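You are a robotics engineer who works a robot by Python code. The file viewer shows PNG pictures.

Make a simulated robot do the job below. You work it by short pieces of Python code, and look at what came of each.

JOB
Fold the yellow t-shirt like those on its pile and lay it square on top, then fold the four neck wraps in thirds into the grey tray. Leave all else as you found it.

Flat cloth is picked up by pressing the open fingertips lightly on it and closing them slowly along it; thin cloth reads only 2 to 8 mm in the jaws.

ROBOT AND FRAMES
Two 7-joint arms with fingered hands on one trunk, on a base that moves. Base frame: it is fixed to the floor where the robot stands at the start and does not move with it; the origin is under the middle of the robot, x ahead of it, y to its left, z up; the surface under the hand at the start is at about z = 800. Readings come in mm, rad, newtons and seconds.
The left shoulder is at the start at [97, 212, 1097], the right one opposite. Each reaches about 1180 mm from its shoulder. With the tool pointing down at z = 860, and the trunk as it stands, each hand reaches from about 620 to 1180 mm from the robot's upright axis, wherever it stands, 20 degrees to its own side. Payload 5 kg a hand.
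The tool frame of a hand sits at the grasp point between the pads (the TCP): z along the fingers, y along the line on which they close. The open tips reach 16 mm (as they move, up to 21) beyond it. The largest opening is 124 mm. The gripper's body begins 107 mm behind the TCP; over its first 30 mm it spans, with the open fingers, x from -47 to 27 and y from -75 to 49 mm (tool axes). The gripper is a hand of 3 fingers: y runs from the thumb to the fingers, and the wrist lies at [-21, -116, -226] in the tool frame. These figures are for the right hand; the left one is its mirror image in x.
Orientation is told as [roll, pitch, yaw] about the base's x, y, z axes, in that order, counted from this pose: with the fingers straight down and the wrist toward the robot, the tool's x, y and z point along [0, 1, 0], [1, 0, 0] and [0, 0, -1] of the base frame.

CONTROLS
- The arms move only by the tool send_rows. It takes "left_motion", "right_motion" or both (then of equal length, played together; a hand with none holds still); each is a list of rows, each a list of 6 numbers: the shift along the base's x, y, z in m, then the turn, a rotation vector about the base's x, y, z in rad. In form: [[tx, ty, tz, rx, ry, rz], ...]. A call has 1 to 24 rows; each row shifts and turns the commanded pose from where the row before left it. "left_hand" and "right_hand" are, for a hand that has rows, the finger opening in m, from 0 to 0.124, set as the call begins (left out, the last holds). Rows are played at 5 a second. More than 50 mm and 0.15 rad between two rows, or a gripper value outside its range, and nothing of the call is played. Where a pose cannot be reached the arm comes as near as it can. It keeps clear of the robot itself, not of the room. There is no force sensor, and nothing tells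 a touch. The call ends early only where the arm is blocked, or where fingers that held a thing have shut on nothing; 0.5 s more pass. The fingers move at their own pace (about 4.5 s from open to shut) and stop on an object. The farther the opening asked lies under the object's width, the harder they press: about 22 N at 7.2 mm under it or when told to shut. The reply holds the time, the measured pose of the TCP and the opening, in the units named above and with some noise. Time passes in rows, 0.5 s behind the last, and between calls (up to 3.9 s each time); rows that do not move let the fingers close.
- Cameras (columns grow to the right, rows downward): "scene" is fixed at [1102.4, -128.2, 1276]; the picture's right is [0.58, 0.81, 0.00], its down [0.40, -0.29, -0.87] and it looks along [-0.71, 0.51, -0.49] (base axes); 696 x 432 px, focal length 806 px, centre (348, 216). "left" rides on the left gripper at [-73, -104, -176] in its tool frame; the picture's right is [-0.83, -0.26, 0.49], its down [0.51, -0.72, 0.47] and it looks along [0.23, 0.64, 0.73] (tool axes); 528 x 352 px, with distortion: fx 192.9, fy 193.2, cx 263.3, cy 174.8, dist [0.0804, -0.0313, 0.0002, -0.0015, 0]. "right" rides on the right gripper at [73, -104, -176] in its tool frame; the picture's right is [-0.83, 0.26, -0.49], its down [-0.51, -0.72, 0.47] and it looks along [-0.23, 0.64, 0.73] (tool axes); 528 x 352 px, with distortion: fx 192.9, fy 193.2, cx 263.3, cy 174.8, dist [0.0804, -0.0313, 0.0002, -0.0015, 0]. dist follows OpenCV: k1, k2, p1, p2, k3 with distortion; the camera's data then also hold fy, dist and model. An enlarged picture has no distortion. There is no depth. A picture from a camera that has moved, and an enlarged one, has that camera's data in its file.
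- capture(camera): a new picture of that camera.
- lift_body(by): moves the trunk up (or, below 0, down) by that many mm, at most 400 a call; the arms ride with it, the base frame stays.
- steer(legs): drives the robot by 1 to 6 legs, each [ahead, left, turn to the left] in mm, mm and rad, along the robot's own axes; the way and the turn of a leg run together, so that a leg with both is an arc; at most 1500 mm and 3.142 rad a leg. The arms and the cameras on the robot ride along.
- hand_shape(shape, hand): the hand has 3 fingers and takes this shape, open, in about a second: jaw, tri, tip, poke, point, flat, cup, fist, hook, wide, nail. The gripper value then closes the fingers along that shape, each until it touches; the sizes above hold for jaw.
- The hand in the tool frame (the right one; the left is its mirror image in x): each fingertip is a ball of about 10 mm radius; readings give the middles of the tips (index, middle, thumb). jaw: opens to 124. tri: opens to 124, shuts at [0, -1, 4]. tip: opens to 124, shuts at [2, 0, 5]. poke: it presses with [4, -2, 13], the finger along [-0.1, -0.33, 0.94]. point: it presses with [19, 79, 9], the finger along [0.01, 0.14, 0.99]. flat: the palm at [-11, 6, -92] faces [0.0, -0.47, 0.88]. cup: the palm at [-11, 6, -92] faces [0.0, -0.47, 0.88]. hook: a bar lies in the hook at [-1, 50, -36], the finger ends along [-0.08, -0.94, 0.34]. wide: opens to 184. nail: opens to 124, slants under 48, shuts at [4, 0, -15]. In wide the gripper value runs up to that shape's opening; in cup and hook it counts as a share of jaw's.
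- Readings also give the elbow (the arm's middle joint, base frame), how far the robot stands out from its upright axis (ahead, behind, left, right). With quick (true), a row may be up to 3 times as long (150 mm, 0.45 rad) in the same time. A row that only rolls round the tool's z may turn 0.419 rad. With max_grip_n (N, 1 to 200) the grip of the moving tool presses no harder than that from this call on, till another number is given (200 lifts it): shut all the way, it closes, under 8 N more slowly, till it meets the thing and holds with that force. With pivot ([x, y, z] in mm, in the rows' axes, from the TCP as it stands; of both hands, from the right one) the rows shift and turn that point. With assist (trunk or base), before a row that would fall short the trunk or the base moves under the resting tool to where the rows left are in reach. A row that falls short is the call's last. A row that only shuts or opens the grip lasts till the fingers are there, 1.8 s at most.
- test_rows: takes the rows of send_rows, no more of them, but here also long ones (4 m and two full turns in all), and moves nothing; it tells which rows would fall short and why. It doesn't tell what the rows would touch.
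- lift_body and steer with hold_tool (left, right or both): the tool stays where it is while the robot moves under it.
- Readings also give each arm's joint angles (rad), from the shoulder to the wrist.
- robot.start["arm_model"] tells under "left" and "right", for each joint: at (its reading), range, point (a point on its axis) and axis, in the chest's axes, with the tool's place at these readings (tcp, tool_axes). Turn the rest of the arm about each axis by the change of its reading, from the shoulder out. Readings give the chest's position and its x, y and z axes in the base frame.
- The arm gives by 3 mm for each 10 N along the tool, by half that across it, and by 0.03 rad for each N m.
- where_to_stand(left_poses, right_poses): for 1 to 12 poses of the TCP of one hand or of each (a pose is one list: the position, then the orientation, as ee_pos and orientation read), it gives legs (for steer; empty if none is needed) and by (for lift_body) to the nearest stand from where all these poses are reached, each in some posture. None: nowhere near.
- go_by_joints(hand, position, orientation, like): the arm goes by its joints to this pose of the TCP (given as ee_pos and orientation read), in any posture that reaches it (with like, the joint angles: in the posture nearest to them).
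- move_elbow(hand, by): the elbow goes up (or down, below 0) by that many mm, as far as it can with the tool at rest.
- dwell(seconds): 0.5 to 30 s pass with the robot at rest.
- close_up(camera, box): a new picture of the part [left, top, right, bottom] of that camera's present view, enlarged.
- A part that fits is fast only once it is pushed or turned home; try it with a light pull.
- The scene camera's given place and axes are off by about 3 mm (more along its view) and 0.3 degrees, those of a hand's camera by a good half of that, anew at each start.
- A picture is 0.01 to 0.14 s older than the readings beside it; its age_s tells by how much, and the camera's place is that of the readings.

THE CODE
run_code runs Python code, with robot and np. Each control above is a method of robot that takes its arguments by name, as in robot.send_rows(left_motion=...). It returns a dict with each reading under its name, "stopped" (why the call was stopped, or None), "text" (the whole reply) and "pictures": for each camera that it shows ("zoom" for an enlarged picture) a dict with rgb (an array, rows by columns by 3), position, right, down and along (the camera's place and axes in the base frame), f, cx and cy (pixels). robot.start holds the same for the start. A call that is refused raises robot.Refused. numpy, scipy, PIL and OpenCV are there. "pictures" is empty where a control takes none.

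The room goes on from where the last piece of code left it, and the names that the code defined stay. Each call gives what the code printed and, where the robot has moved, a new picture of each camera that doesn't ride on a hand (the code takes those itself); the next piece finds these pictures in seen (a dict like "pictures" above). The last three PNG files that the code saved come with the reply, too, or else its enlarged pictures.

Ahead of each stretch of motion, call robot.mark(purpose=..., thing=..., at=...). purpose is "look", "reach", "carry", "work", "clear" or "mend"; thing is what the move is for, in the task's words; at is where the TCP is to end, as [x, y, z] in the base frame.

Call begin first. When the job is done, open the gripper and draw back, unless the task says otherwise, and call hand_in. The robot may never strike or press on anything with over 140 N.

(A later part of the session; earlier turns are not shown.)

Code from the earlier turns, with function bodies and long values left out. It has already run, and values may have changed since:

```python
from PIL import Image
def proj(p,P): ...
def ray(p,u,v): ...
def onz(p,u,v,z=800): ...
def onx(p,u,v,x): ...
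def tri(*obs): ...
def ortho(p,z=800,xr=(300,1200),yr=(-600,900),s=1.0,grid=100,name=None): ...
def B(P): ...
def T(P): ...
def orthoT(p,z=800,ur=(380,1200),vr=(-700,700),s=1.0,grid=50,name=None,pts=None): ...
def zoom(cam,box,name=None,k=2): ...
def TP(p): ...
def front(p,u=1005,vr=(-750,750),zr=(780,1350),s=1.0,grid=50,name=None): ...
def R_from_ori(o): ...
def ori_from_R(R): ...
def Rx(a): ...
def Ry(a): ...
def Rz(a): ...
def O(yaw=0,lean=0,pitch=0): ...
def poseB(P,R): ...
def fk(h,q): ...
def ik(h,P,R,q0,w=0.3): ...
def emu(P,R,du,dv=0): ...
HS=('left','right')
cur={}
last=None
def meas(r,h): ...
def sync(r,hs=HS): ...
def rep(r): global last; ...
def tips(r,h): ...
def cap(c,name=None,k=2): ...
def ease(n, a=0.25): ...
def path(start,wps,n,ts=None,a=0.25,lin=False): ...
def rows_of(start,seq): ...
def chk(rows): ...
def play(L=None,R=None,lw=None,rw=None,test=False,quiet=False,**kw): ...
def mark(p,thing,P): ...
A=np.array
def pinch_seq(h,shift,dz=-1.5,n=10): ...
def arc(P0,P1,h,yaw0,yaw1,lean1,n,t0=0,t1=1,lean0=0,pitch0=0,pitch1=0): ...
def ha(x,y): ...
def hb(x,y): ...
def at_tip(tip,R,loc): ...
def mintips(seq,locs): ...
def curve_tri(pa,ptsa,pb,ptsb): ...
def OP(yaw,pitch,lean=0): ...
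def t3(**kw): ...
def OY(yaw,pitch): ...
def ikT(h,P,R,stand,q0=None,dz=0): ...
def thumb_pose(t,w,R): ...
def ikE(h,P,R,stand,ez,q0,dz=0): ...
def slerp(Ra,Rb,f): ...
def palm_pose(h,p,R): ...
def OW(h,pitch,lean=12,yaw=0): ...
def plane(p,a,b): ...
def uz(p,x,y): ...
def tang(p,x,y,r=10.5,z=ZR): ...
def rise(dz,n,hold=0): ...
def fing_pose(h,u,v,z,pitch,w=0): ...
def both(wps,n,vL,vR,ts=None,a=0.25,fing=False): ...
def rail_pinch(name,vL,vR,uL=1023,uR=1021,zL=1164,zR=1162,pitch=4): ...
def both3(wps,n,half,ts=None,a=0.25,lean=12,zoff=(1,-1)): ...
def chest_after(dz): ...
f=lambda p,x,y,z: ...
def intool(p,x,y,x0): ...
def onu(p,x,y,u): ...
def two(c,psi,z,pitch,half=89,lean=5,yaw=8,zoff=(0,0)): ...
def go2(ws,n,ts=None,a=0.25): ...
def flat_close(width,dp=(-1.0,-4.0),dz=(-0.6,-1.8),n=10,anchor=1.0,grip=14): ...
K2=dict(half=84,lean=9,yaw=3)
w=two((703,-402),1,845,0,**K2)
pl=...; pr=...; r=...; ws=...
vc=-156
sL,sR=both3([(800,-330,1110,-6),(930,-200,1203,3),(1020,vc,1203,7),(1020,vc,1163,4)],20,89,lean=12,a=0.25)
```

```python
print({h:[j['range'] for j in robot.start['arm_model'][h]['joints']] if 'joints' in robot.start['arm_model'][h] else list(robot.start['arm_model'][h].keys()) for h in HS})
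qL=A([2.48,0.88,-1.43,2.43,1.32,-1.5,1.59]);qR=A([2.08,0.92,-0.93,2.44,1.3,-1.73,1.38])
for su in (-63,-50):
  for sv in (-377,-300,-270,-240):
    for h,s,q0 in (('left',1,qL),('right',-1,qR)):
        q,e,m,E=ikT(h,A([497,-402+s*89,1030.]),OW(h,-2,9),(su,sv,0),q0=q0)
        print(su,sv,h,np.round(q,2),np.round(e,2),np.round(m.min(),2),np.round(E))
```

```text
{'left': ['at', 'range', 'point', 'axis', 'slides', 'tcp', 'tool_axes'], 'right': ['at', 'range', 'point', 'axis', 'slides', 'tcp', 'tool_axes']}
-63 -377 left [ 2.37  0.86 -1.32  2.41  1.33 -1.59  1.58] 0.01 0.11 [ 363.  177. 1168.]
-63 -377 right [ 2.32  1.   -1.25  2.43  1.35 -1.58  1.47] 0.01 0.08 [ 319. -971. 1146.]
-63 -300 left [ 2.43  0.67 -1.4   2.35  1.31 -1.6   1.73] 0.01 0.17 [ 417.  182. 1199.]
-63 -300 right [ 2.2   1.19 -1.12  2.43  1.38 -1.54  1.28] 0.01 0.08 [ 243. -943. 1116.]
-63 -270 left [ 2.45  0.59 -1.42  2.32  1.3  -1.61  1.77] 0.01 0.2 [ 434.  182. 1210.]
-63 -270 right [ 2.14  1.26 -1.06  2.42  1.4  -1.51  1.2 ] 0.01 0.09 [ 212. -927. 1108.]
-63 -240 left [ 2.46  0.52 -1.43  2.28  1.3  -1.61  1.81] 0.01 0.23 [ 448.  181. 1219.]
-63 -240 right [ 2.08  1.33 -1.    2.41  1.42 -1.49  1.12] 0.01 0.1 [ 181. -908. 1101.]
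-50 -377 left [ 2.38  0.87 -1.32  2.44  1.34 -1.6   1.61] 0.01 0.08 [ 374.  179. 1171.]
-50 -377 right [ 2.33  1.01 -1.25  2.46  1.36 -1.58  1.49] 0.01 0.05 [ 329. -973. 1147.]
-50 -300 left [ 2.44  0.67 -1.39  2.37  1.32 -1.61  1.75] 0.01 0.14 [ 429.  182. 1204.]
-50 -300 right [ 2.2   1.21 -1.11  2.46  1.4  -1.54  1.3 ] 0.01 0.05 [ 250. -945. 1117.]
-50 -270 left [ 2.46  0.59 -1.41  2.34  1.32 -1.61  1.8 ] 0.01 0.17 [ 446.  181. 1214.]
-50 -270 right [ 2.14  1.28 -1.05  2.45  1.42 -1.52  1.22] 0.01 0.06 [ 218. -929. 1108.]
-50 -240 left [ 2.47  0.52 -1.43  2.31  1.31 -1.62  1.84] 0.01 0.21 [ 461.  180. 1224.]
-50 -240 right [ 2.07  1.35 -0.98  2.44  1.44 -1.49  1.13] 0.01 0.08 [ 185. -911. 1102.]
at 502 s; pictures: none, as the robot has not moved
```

```python
vc=-156
mark('reach','brown neck wrap',A([1020,vc+89,1203]))
r=robot.steer(legs=[[0,130,0]]);sync(r);rep(r)
print({k:v for k,v in r.items() if 'base' in k or 'robot' in k or 'stand' in k})
sL,sR=both3([(800,-235,1110,-6),(930,-175,1203,3),(1020,vc,1203,7)],15,89,lean=12,a=0.25)
t=play(sL,sR,test=True)
if 'every row' in t['text']:
    r=play(sL,sR,lw=40,rw=40)
    z1=zoom('left',[230,120,460,320],'z1.png');z2=zoom('right',[68,120,298,320],'z2.png')
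```

```text
t 504.1 stopped: None
  left [ 711.9 -183.3  999.9] err [0. 0. 0.] [0. 0. 0.] w 17.3 elb [ 418.  244. 1166.] q [ 2.36  0.71 -1.5   1.75  1.49 -1.4   1.12]
  right [ 713.  -355.1  999.7] err [0. 0. 0.] [0. 0. 0.] w 17.3 elb [ 422. -744. 1057.] q [ 2.04  0.69 -1.05  1.75  1.3  -1.66  1.  ]
{'robot x, y, heading': [43.0, -252.3, 0.403], 'stands out': [850.0, 300.0, 580.0, 590.0]}
{'left': (np.float64(36.4), np.float64(0.039)), 'right': (np.float64(36.1), np.float64(0.04))}
every row is in reach
left fingertips at the last pose, as now bent (base frame): [[987.0, 335.0, 1203.0], [978.0, 357.0, 1199.0], [948.0, 328.0, 1198.0]]
right fingertips at the last pose, as now bent (base frame): [[1048.0, 189.0, 1201.0], [1059.0, 167.0, 1196.0], [1016.0, 166.0, 1196.0]]
t 507.6 stopped: None
  left [1020.   -66.2 1203.7] err [ 0.   0.8 -0.3] [ 0.   0.2 -0.1] w 38.6 elb [ 479.   88. 1235.] q [ 2.47  0.34 -1.34  0.63  1.41 -1.19  0.36]
  right [1019.5 -244.9 1201.7] err [-0.5  0.1 -0.3] [0.2 0.2 0.1] w 38.9 elb [ 499. -453. 1223.] q [ 2.41  0.04 -1.04  0.51  1.05 -1.24  0.48]
at 508 s; pictures: scene, z1.png, z2.png
```

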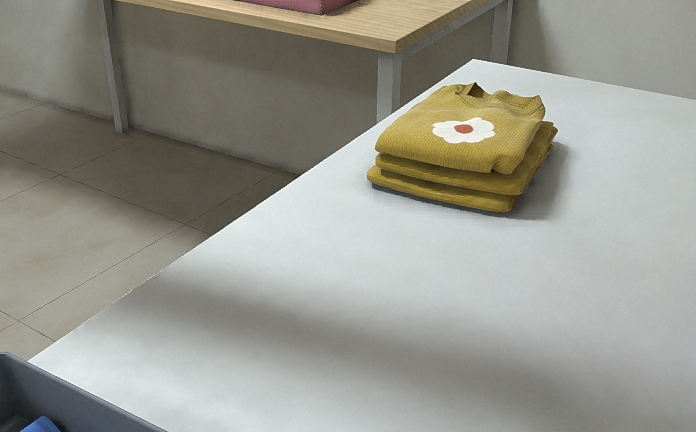

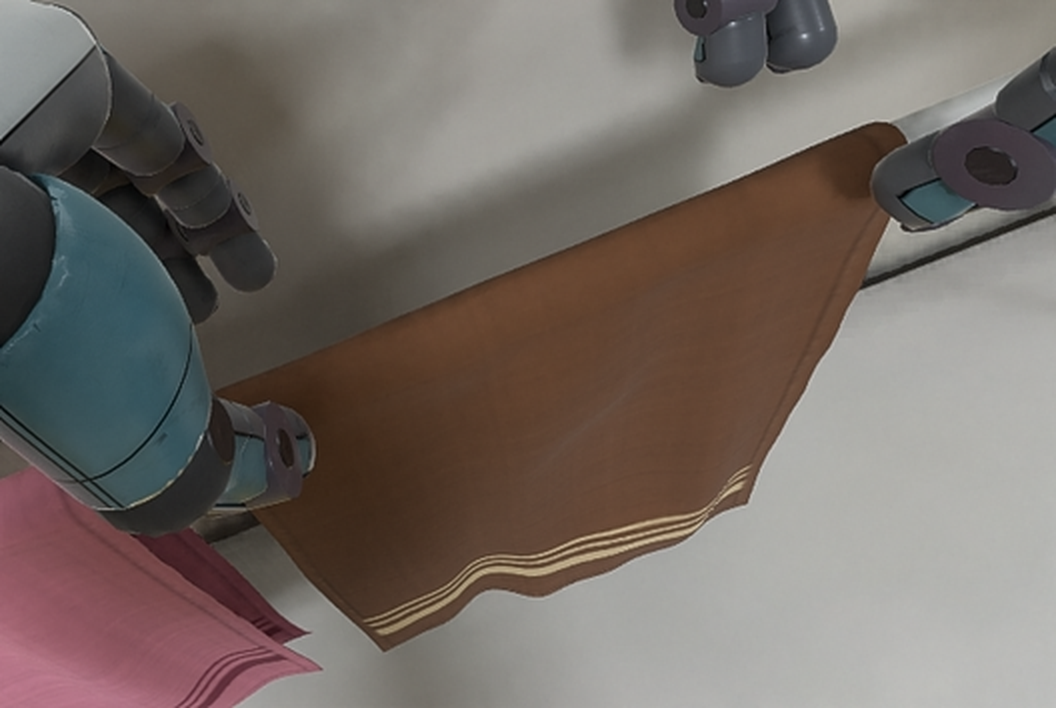

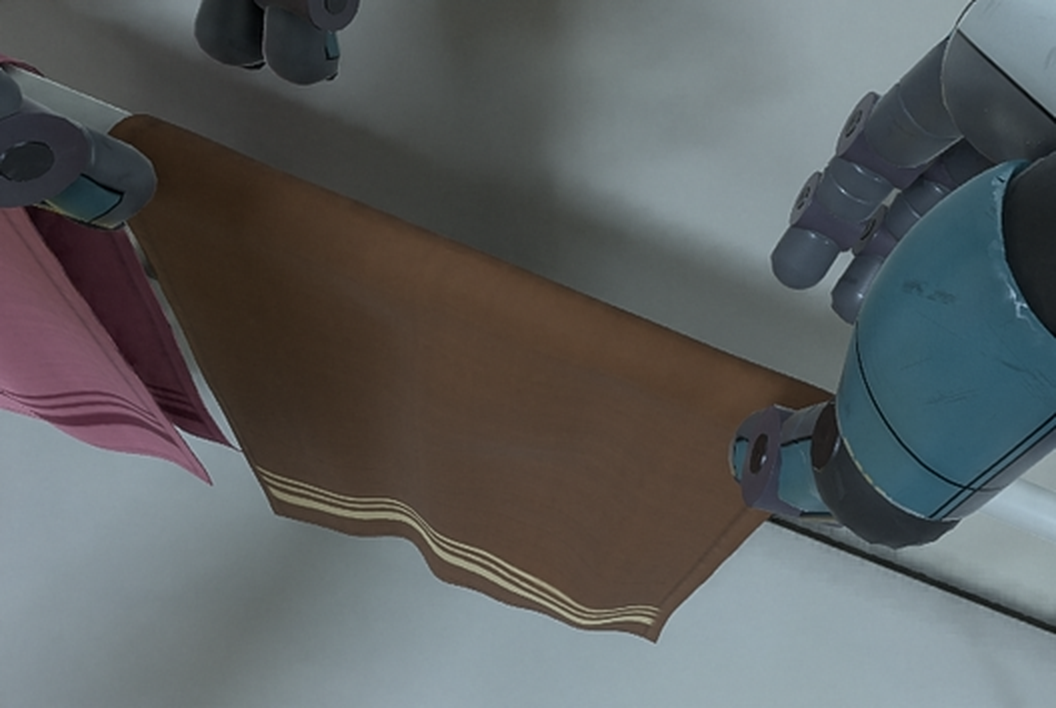

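```python
print('z1',tang(z1,880,121),tang(z1,600,237),tang(z1,220,389))
print('z2',tang(z2,140,114),tang(z2,500,260),tang(z2,830,396))
print('hem',t3(z1=(384,652),z2=(276,514)),t3(z1=(748,503),z2=(656,643)))
print('pink front',t3(z1=(322,670),z2=(213,485)),'back',t3(z1=(311,633),z2=(240,451)))
```

```text
z1 (np.float64(1019.0), np.float64(-280.6)) (np.float64(1019.1), np.float64(-185.6)) (np.float64(1021.3), np.float64(-47.3))
z2 (np.float64(1017.3), np.float64(-21.9)) (np.float64(1018.4), np.float64(-143.1)) (np.float64(1018.7), np.float64(-263.6))
hem (array([1000.,  -37.,  890.]), [2.0, 2.0]) (array([1007., -266.,  886.]), [1.1, 1.1])
pink front (array([1003.,    2.,  888.]), [2.2, 2.2]) back (array([1023.,    2.,  891.]), [2.1, 2.1])
at 508 s; pictures: none, as the robot has not moved
```

```python
vc=-151.5;vL,vR=vc+89,vc-89
r=rail_pinch('brown neck wrap',vL,vR,uL=1020.5,uR=1019.2)
z1=zoom('left',[230,100,480,290],'z1.png');z2=zoom('right',[48,100,298,290],'z2.png')
```

```text
closed [[-7.8, 15.4, 4.8], [16.1, 12.9, 6.0], [2.3, -15.6, 4.2]] [[7.8, 16.1, 6.0], [-17.2, 11.1, 7.5], [-0.1, -17.1, 4.1]] [ 0.5 -0.4 -0.8] [ 0.6 -0.7 -1.3]
t 517.3 stopped: None
  left [1020.3  -63.4 1195.9] err [-0.2 -0.9 -0.1] [ 0.  -0.  -0.1] w 2.4 elb [ 483.   66. 1239.] q [ 2.48  0.3  -1.36  0.53  1.46 -1.22  0.3 ]
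  right [1019.2 -241.  1193.5] err [-0.  -0.5 -0.5] [ 0.2 -0.1 -0.1] w 0.2 elb [ 494. -423. 1233.] q [ 2.44 -0.02 -1.01  0.37  1.05 -1.25  0.42]
[[-9.2, 10.6, 3.9], [15.0, 9.4, 4.9], [-0.2, -8.0, 3.8]] [[8.8, 11.5, 5.3], [-15.2, 6.1, 4.4], [0.1, -9.2, 2.7]]
at 518 s; pictures: scene, z1.png, z2.png
```

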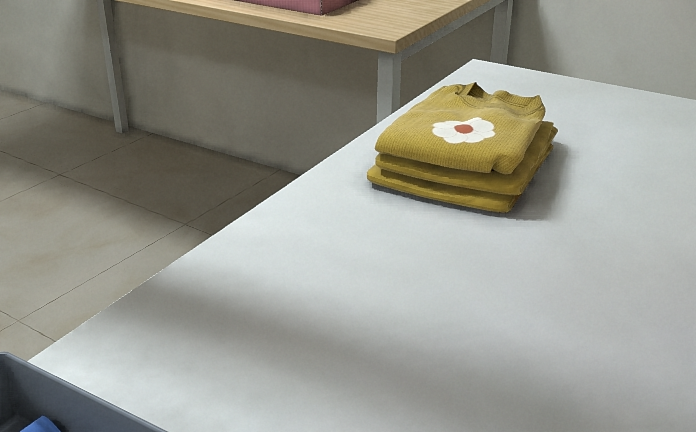

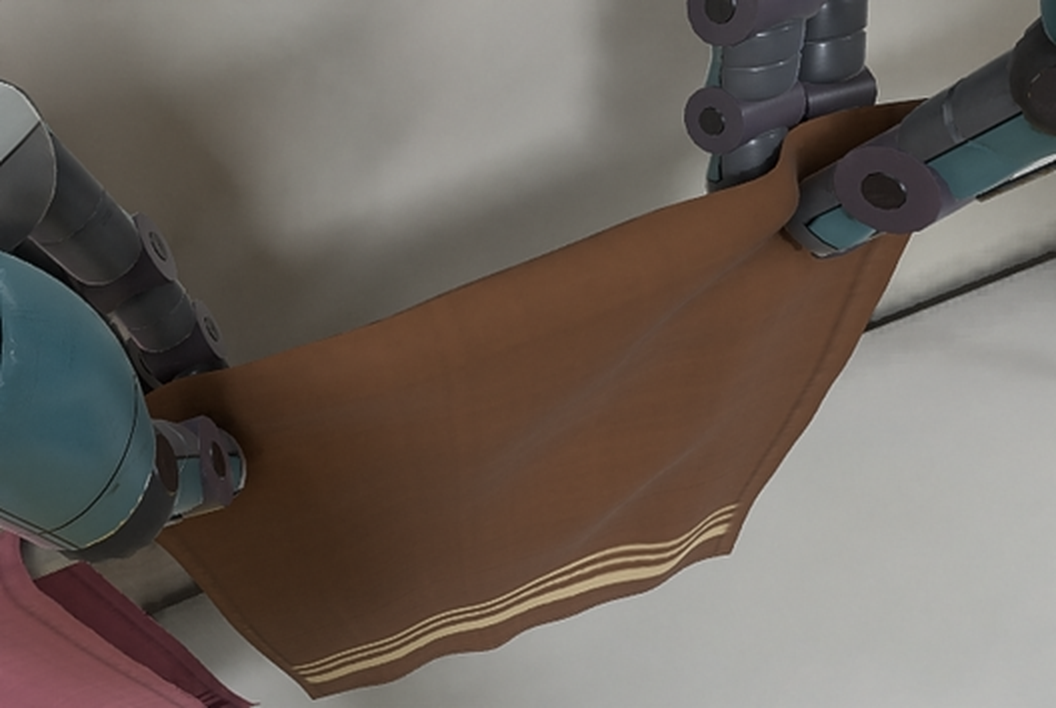

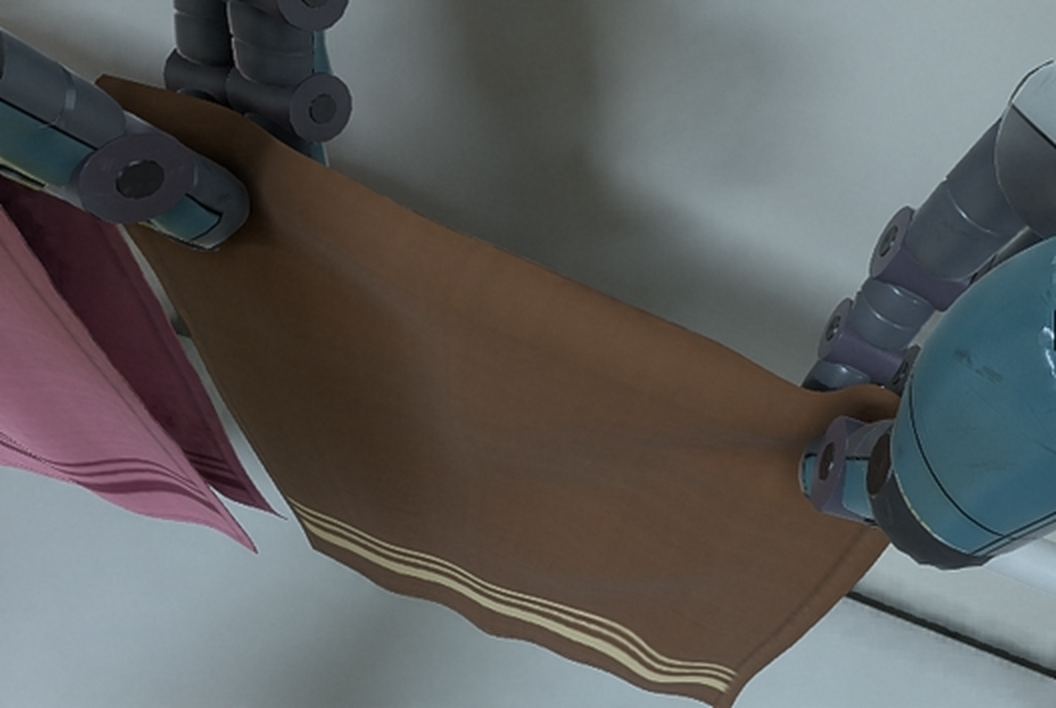

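```python
sL,sR=both([(1002,1192,17),(979,1166,36),(980,1134,50)],11,vL,vR,ts=[1,2.15,3.2],fing=True)
t=play(sL,sR,test=True)
if 'every row' in t['text']:
    mark('work','brown neck wrap: draw it forward to its third line',sL[-1][0])
    r=play(sL,sR)
    print(r['left_fingertips'],r['right_fingertips'])
    pl=cap('left','pl.png');pr=cap('right','pr.png')
```

```text
{'left': (np.float64(13.4), np.float64(0.102)), 'right': (np.float64(13.6), np.float64(0.102))}
every row is in reach
left fingertips at the last pose, as now bent (base frame): [[930.0, 316.0, 1136.0], [924.0, 339.0, 1131.0], [916.0, 320.0, 1121.0]]
right fingertips at the last pose, as now bent (base frame): [[991.0, 170.0, 1135.0], [1002.0, 149.0, 1128.0], [984.0, 157.0, 1120.0]]
t 520.9 stopped: None
  left [ 971.3  -62.6 1129.5] err [ 0.  -0.1 -0.1] [-0.1 -0.1  0. ] w 2.0 elb [ 395.  280. 1091.] q [ 2.15  0.8  -1.34  1.58  0.31 -0.64  1.31]
  right [ 970.2 -240.8 1129.9] err [-1.  -0.3  0.3] [ 0.3 -0.  -0. ] w 0.0 elb [ 476. -645. 1044.] q [ 2.04  0.46 -1.16  1.52  0.16 -0.9   1.25]
[[-9.2, 10.6, 3.9], [15.0, 9.4, 4.9], [0.2, -6.7, 1.9]] [[8.6, 8.3, 4.6], [-15.4, 4.3, 4.6], [0.1, -9.2, 2.7]]
at 522 s; pictures: scene, pl.png, pr.png
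```

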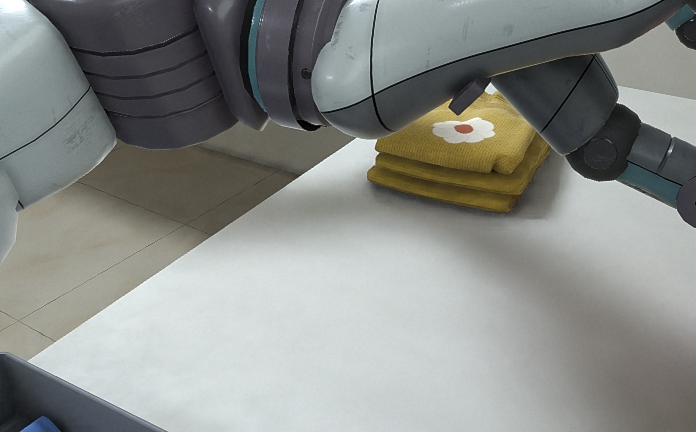

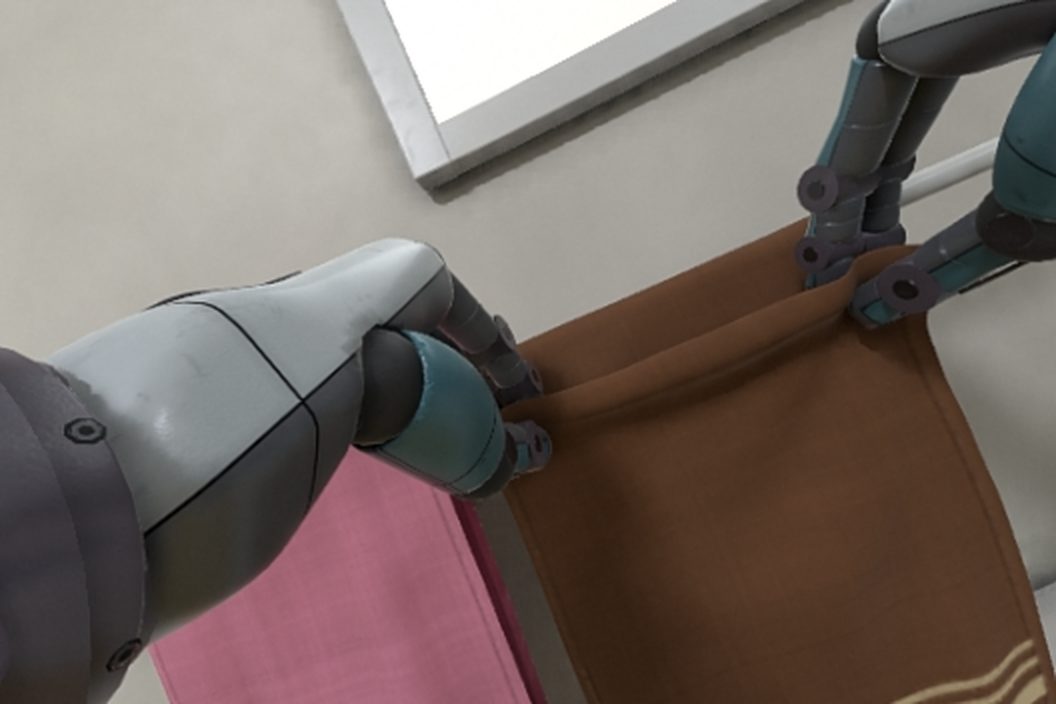

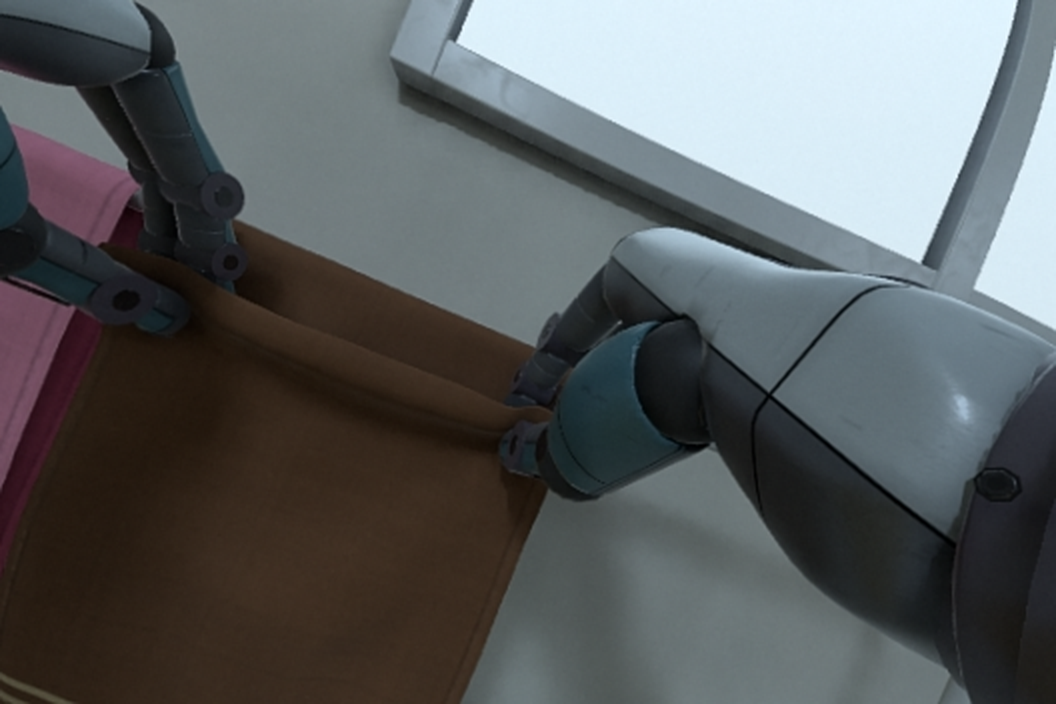

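```python
def regrip_path(h,v,u_r=1020):
    return path(cur[h],[(A([u,v,z],float),OW(h,p)) for u,z,p in [(958,1124,50),(954,1160,36),(985,1201,17),(u_r,1198,5)]],17,ts=[5,9,13.3,17],a=0.0)
mark('reach','brown neck wrap: its third line on the rail',A([1020.5,vL,1164]))
r=play(regrip_path('left',vL,1020.5),None,lw=38)
z1=zoom('left',[230,120,460,340],'z1.png');pr=cap('right','pr.png')
```

```text
t 526.2 stopped: None
  left [1021.   -64.  1197.8] err [ 0.5 -1.5 -0.2] [-0.1  0.2  0. ] w 36.4 elb [ 481.   73. 1242.] q [ 2.49  0.31 -1.41  0.55  1.5  -1.19  0.32]
  right [ 970.4 -240.8 1128.9] err [-0.8 -0.3 -0.7] [0.3 0.1 0. ] w 0.0 elb [ 476. -645. 1043.] q [ 2.04  0.46 -1.16  1.52  0.17 -0.9   1.25]
at 527 s; pictures: scene, z1.png, pr.png
```

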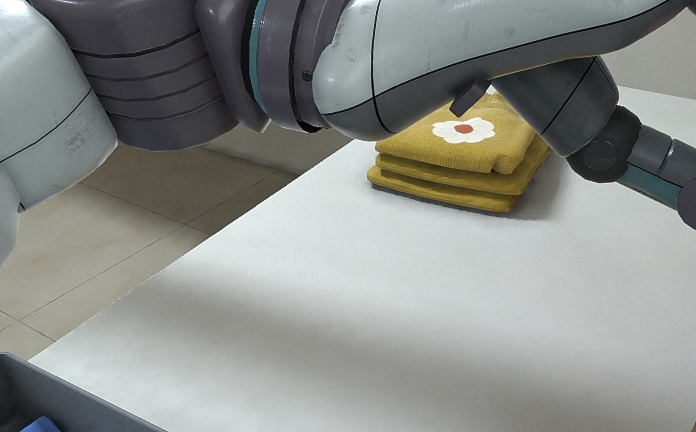

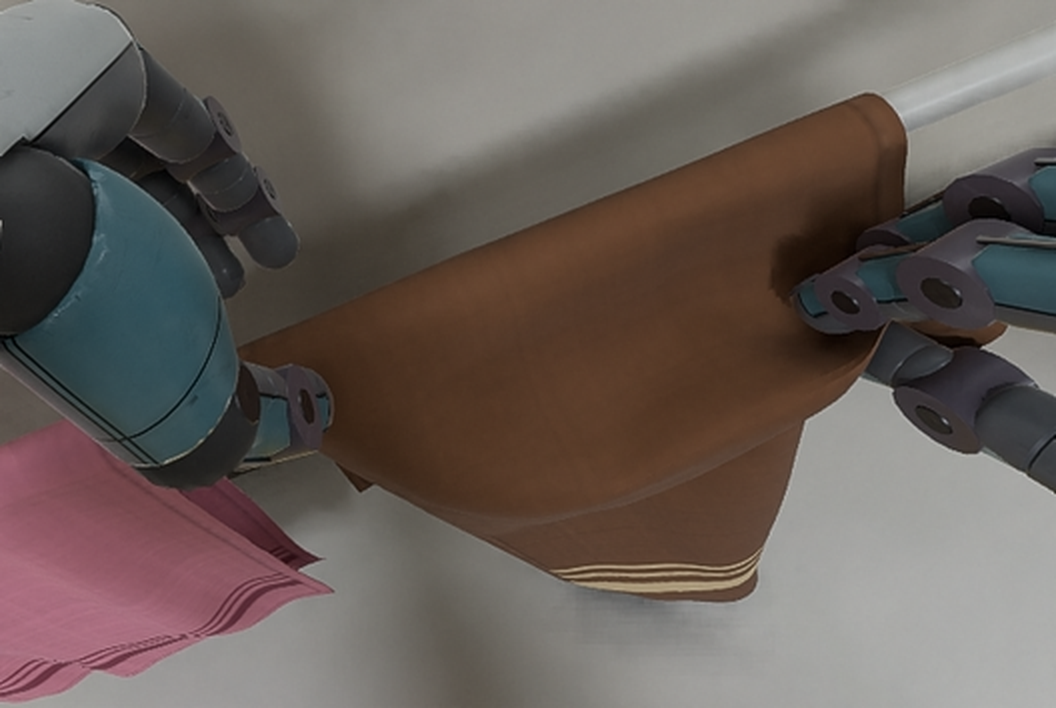

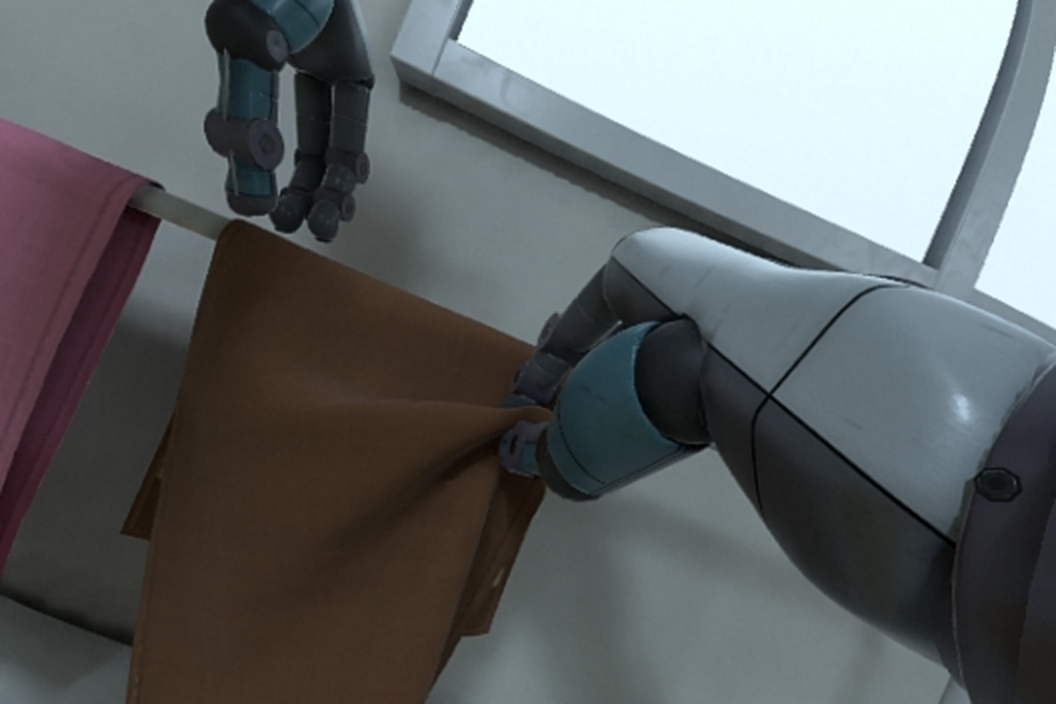

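```python
print('flap L',t3(z1=(360,491),pr=(120,532)),[onu(pr,120,532,u) for u in (1015,1025,1035)])
print('flap R',[onu(pr,487,633,u) for u in (1015,1025,1035)])
print('edges',tang(pr,237,220),tang(z1,868,93),onu(pr,217,240,1011),onu(z1,888,105,1020))
z2=zoom('right',[40,230,290,352],'z2.png')
```

```text
flap L (array([1030.,  -41.,  965.]), [5.3, 5.3]) [array([1015.,  -45.,  974.]), array([1025.,  -39.,  966.]), array([1035.,  -32.,  959.])]
flap R [array([1015., -275.,  990.]), array([1025., -277.,  983.]), array([1035., -280.,  976.])]
edges (np.float64(1131.2), np.float64(44.6)) (np.float64(1018.9), np.float64(-283.1)) [1011.  -31. 1157.] [1020. -282. 1170.]
at 527 s; pictures: z2.png
```

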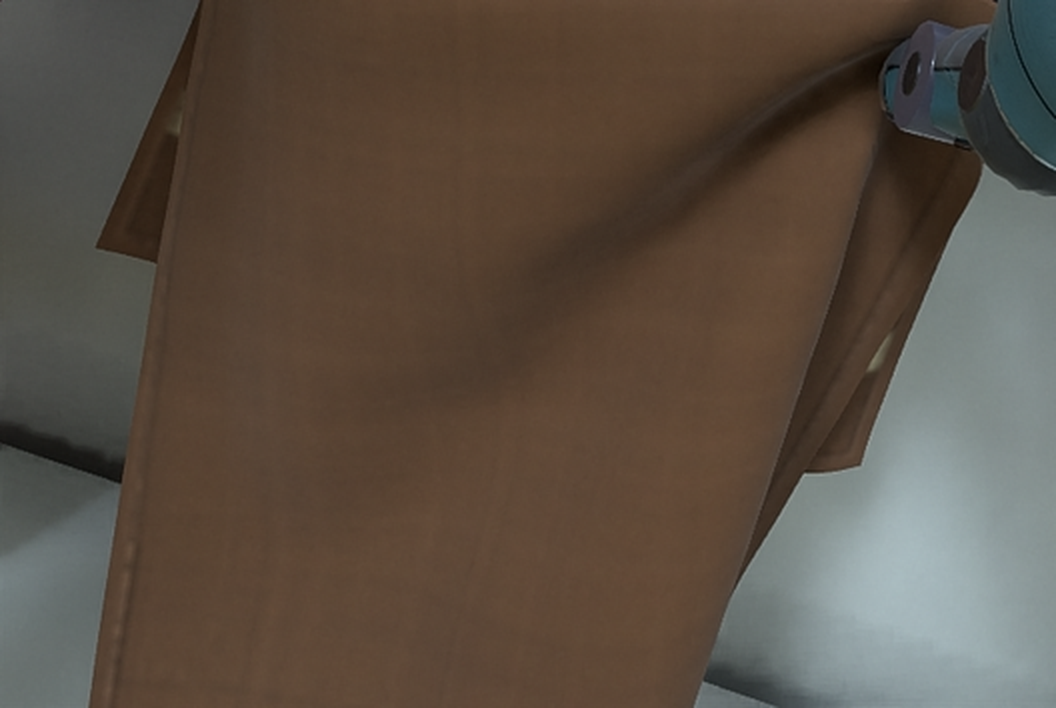

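```python
vL=-65;gL=(A([1020.5,vL,1164.]),OW('left',4))
r=play(path(cur['left'],[gL],4),None,quiet=True)
r=play([gL]*6,None,lw=0,max_grip_n=9,quiet=True)
print(r['stopped'],r['left_fingertips'],np.round(meas(r,'left')[0]-gL[0],1))
if not r['stopped']:
    vR=-243
    mark('reach','brown neck wrap: its third line on the rail',A([1019.2,vR,1162]))
    r=play(None,regrip_path('right',vR,1019.2),rw=38)
    z1=zoom('left',[230,120,480,340],'z1.png');z2=zoom('right',[48,120,298,340],'z2.png')
```

```text
None [[-9.1, 16.0, 6.6], [16.0, 12.9, 6.9], [0.2, -15.9, 3.8]] [ 0.4 -0.5 -0.9]
t 537.0 stopped: None
  left [1020.2  -65.3 1162.8] err [-0.3 -0.3 -1.2] [ 0.1 -0.1 -0. ] w 4.8 elb [ 481.   92. 1222.] q [ 2.45  0.35 -1.4   0.65  1.47 -1.18  0.37]
  right [1019.4 -242.2 1198.1] err [0.2 0.8 0.1] [ 0.  -0.2  0.2] w 37.7 elb [ 496. -436. 1231.] q [ 2.44  0.01 -1.06  0.43  1.09 -1.25  0.45]
at 537 s; pictures: scene, z1.png, z2.png
```

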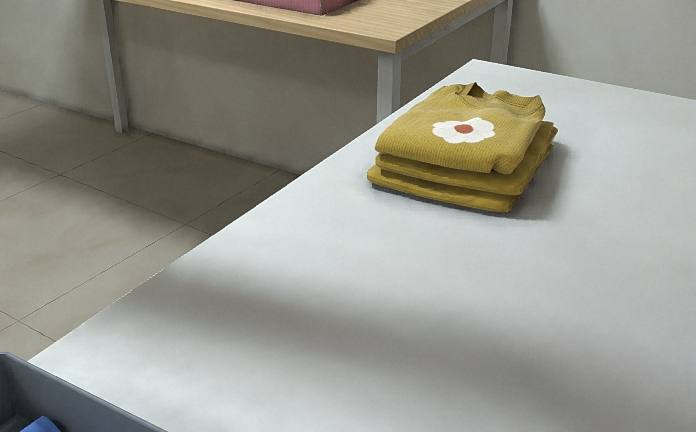

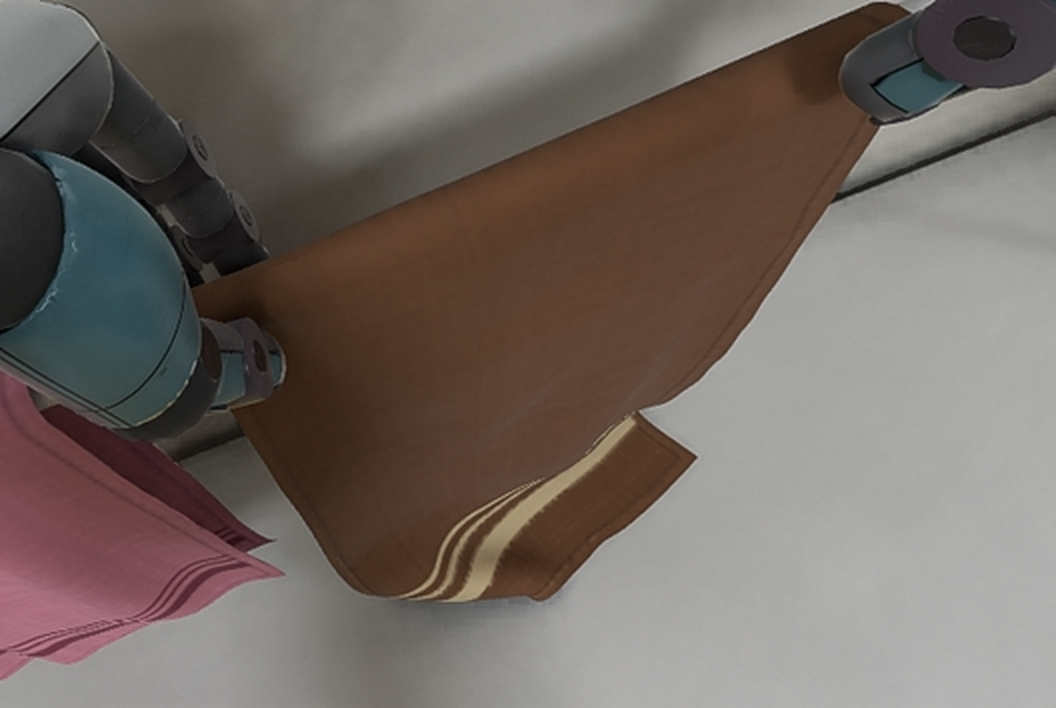

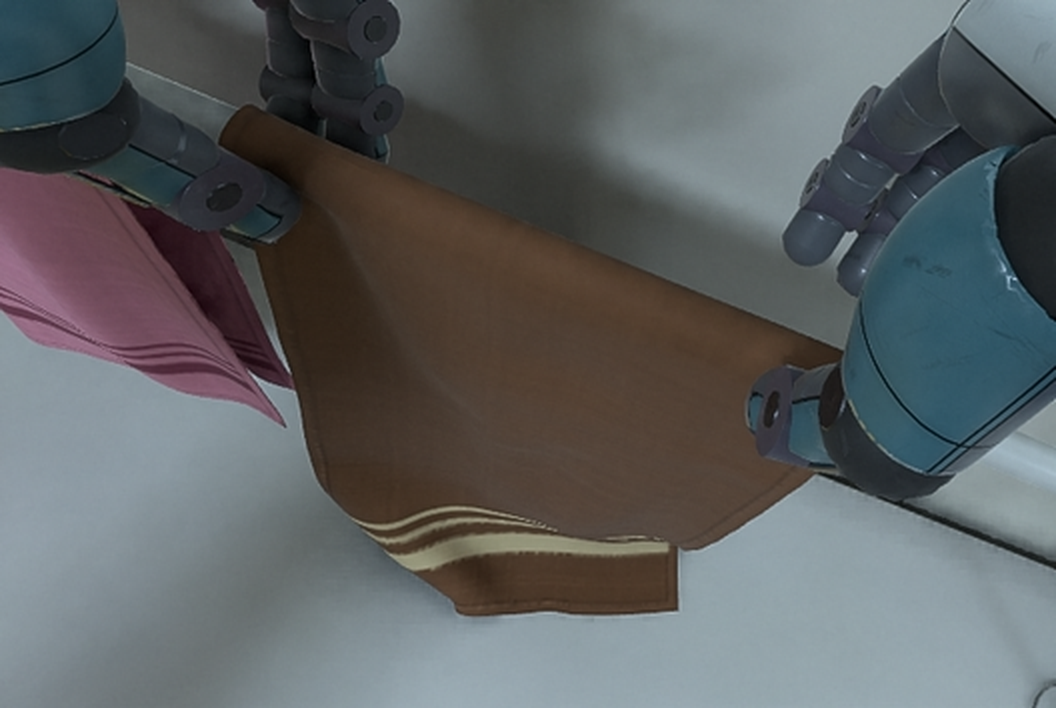

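```python
c=f(z1,697,457,801);c2=f(z2,678,610,801);s=f(z1,634,418,802);s2=f(z2,667,546,802)
print(c,c2,s,s2)
E1=[(880,120),(835,200),(790,262),(750,325),(722,356),(690,386),(660,406),(640,410)]
E2=[(813,475),(785,492),(755,510),(730,530),(710,544),(695,549),(680,548)]
for X in curve_tri(z1,[(x/2,y/2) for x,y in E1[1:]],z2,[(x/2,y/2) for x,y in E2]): print(X)
print(tang(z1,880,3),tang(z2,250,104))
```

```text
[1003. -282.  801.] [1000. -280.  801.] [1039. -262.  802.] [1037. -256.  802.]
(array([1004., -275., 1104.]), 0.1)
(array([1005., -271., 1064.]), 0.1)
(array([1004., -267., 1012.]), 0.1)
(array([1009., -268.,  967.]), 0.1)
(array([1017., -267.,  910.]), 0.0)
(array([1027., -266.,  853.]), 0.0)
(array([1057., -286.,  749.]), 0.0)
(np.float64(1019.5), np.float64(-287.5)) (np.float64(1019.8), np.float64(-33.0))
at 537 s; pictures: none, as the robot has not moved
```

```python
z3=zoom('right',[200,245,280,310],'z3.png');z4=zoom('left',[275,235,345,305],'z4.png');z5=zoom('left',[365,170,445,265],'z5.png')
for P_ in ([1027,-277,983],[1027,-289,998],[1027,-300,998]): print(P_,2*A(proj(z3,B(P_))),2*A(proj(z5,B(P_))))
for P_ in ([1027,-39,966],[1027,-50,966]): print(P_,2*A(proj(z4,B(P_))))
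```

```text
[1027, -277, 983] [571.27927557 328.1751077 ] [596.33664613 328.1765986 ]
[1027, -289, 998] [662.04523195 329.94321007] [665.38729712 273.69025048]
[1027, -300, 998] [723.01693211 354.16729986] [715.31140688 253.87695273]
[1027, -39, 966] [256.53634955 338.37967704]
[1027, -50, 966] [313.75847825 315.83626151]
at 537 s; pictures: z3.png, z4.png, z5.png
```

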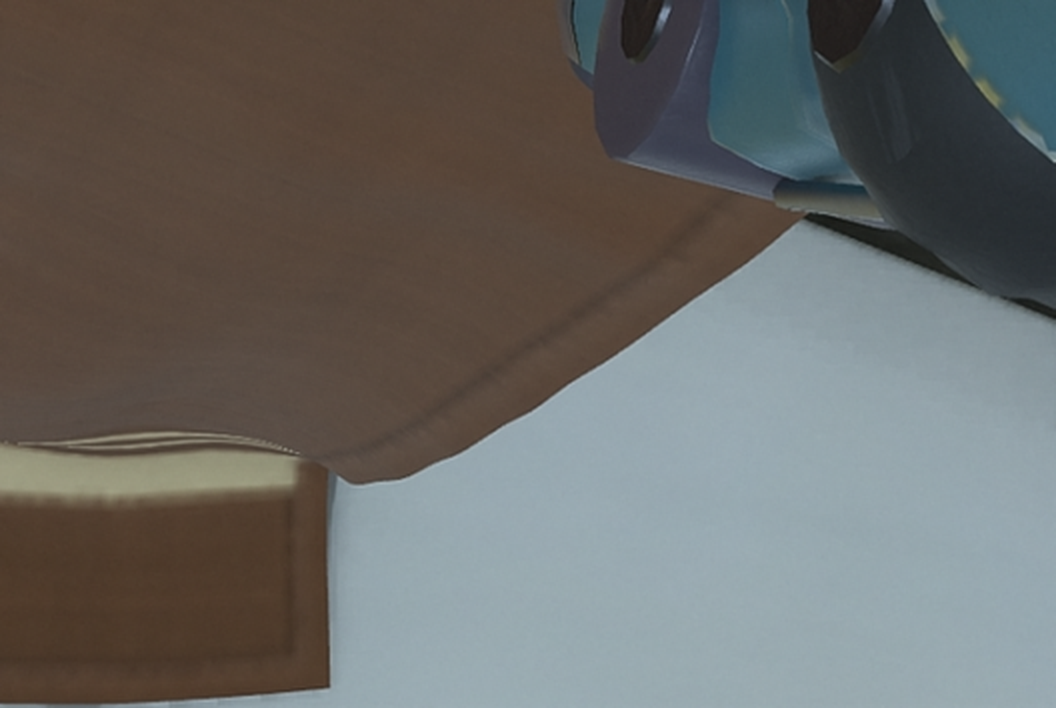

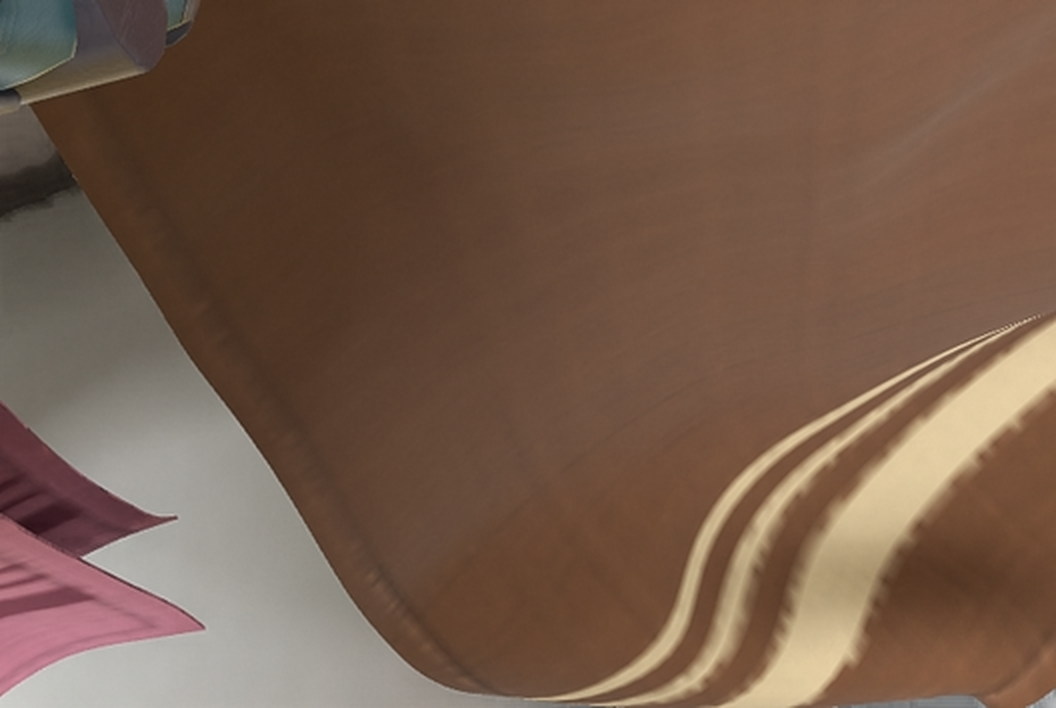

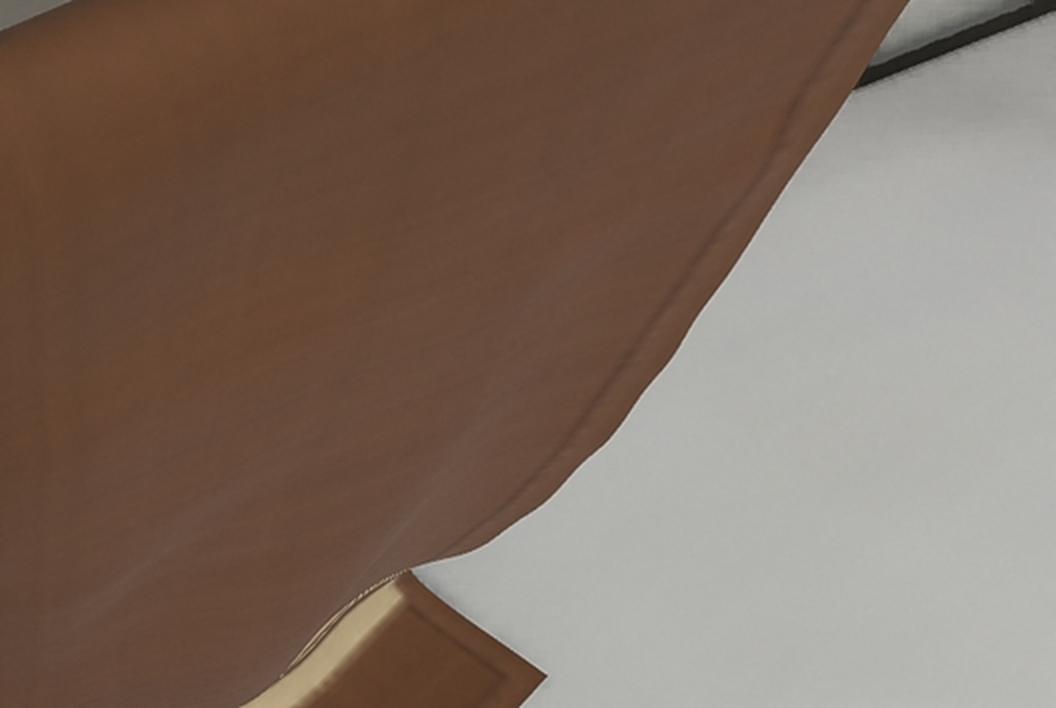

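```python
vR=-246
def finish_pinch(name,h2,g2):
    r=play(*((path(cur['left'],[g2],4),None) if h2=='left' else (None,path(cur['right'],[g2],4))),quiet=True)
    if r['stopped']: return r
    kw={'lw':0} if h2=='left' else {'rw':0}
    r=play(*(([g2]*6,None) if h2=='left' else (None,[g2]*6)),max_grip_n=9,quiet=True,**kw)
    print('closed',r['left_fingertips'],r['right_fingertips'])
    if r['stopped']: return r
    gL,gR=cur['left'],cur['right']
    mark('work',name+': pinch it off the rail',gL[0]+A([0,0,32]))
    dz=np.cumsum([2.5,2.5,2,2,1.5,1.5]+[1.05]*16+[1.6,1.6])
    r=play([(gL[0]+A([0,0,d]),gL[1]) for d in dz],[(gR[0]+A([0,0,d]),gR[1]) for d in dz])
    print(r['left_fingertips'],r['right_fingertips'])
    return r
r=finish_pinch('brown neck wrap','right',(A([1019.2,vR,1162.]),OW('right',8)))
z1=zoom('left',[230,100,480,290],'z1.png');z2=zoom('right',[48,100,298,290],'z2.png')
```

```text
closed [[-9.2, 15.7, 5.3], [14.7, 13.3, 5.6], [-0.3, -16.0, 4.2]] [[8.7, 14.6, 5.9], [-15.4, 11.8, 7.2], [0.6, -17.0, 3.9]]
t 547.2 stopped: None
  left [1020.   -64.8 1195.4] err [-0.5  0.2 -0.6] [ 0.1 -0.1 -0. ] w 0.5 elb [ 482.   70. 1241.] q [ 2.48  0.3  -1.38  0.54  1.48 -1.21  0.31]
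  right [1018.4 -246.5 1193.1] err [-0.8 -0.5 -0.9] [-0.   0.1  0.1] w 0.0 elb [ 501. -472. 1213.] q [ 2.4   0.09 -1.1   0.59  1.08 -1.23  0.53]
[[-7.6, 9.4, 4.9], [15.4, 8.5, 3.8], [0.3, -9.3, 2.5]] [[9.3, 6.7, 4.3], [-16.7, 4.0, 5.6], [-0.2, -11.5, 2.7]]
at 547 s; pictures: scene, z1.png, z2.png
```

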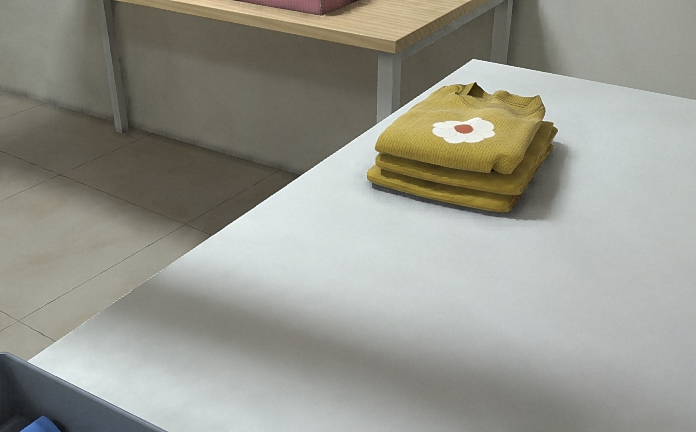

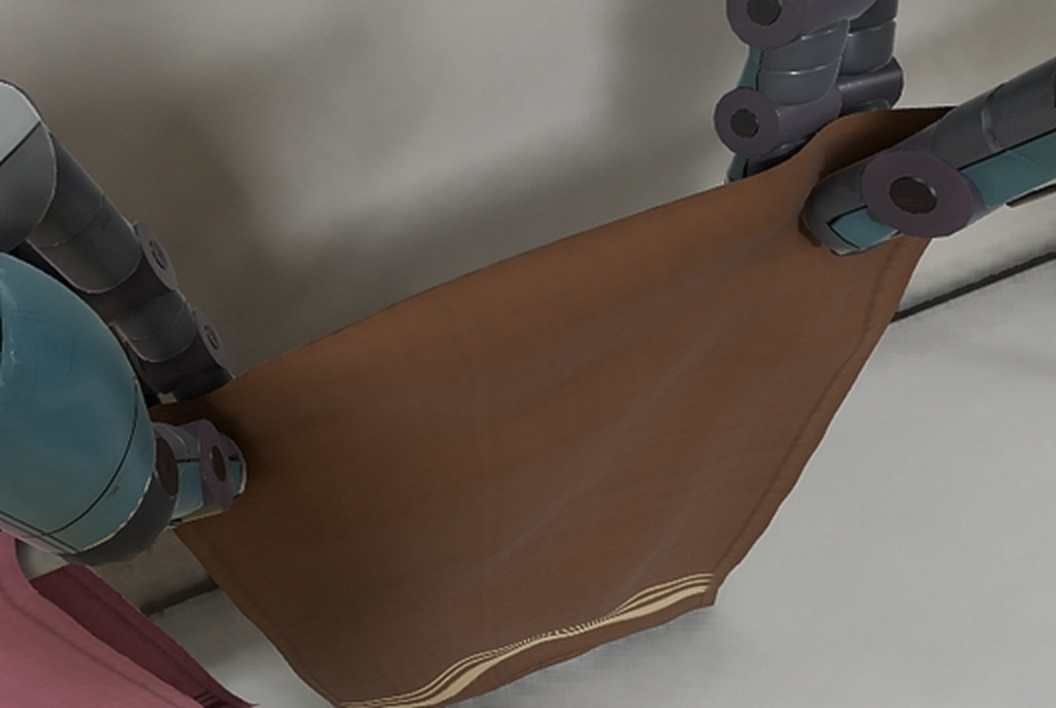

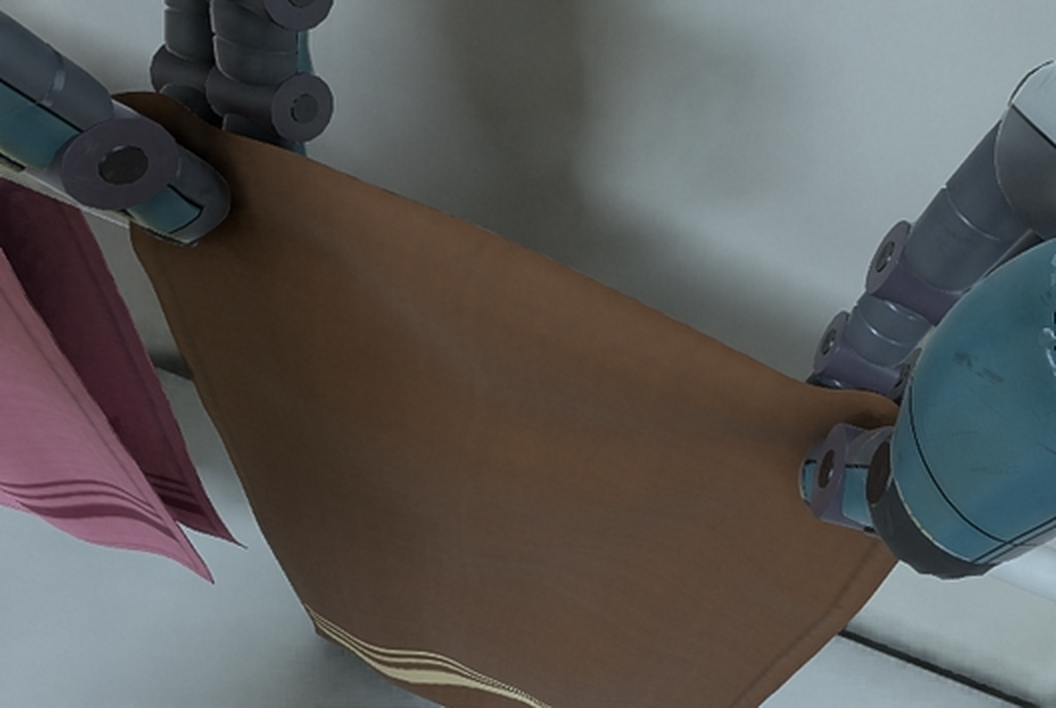

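```python
vc=-155.5;HB=90.5
sL,sR=both3([(1003,vc,1252,10),(930,vc-8,1320,16),(850,-225,1335,15),(785,-335,1332,12),(742,-401,1322,10)],28,HB,a=0.3,lean=11)
t=play(sL,sR,test=True)
if 'every row' in t['text']:
    mark('carry','brown neck wrap to the grey tray',sL[-1][0])
    r=play(sL,sR)
    print(r['left_fingertips'],r['right_fingertips'])
```

```text
{'left': (np.float64(23.6), np.float64(0.027)), 'right': (np.float64(23.5), np.float64(0.022))}
every row is in reach
left fingertips at the last pose, as now bent (base frame): [[817.0, 0.0, 1320.0], [808.0, 20.0, 1317.0], [797.0, 0.0, 1318.0]]
right fingertips at the last pose, as now bent (base frame): [[878.0, -151.0, 1318.0], [886.0, -174.0, 1313.0], [865.0, -166.0, 1315.0]]
t 554.8 stopped: None
  left [ 741.4 -311.5 1322.1] err [-0.6 -1.  -0.9] [-0.2 -0.1  0.2] w 0.0 elb [ 437.  116. 1313.] q [ 2.66  0.4  -1.32  1.5   1.31 -1.52  1.16]
  right [ 742.1 -491.8 1320.6] err [ 0.1 -0.3 -0.4] [ 0.  -0.2  0.1] w 0.0 elb [ 376. -785. 1200.] q [ 2.42  0.8  -0.95  1.58  1.29 -1.63  0.75]
[[-8.6, 9.0, 5.4], [16.5, 7.5, 4.1], [-0.1, -8.0, 2.7]] [[9.3, 6.7, 4.3], [-16.7, 4.0, 5.6], [-0.5, -9.8, 2.6]]
at 555 s; pictures: scene
```

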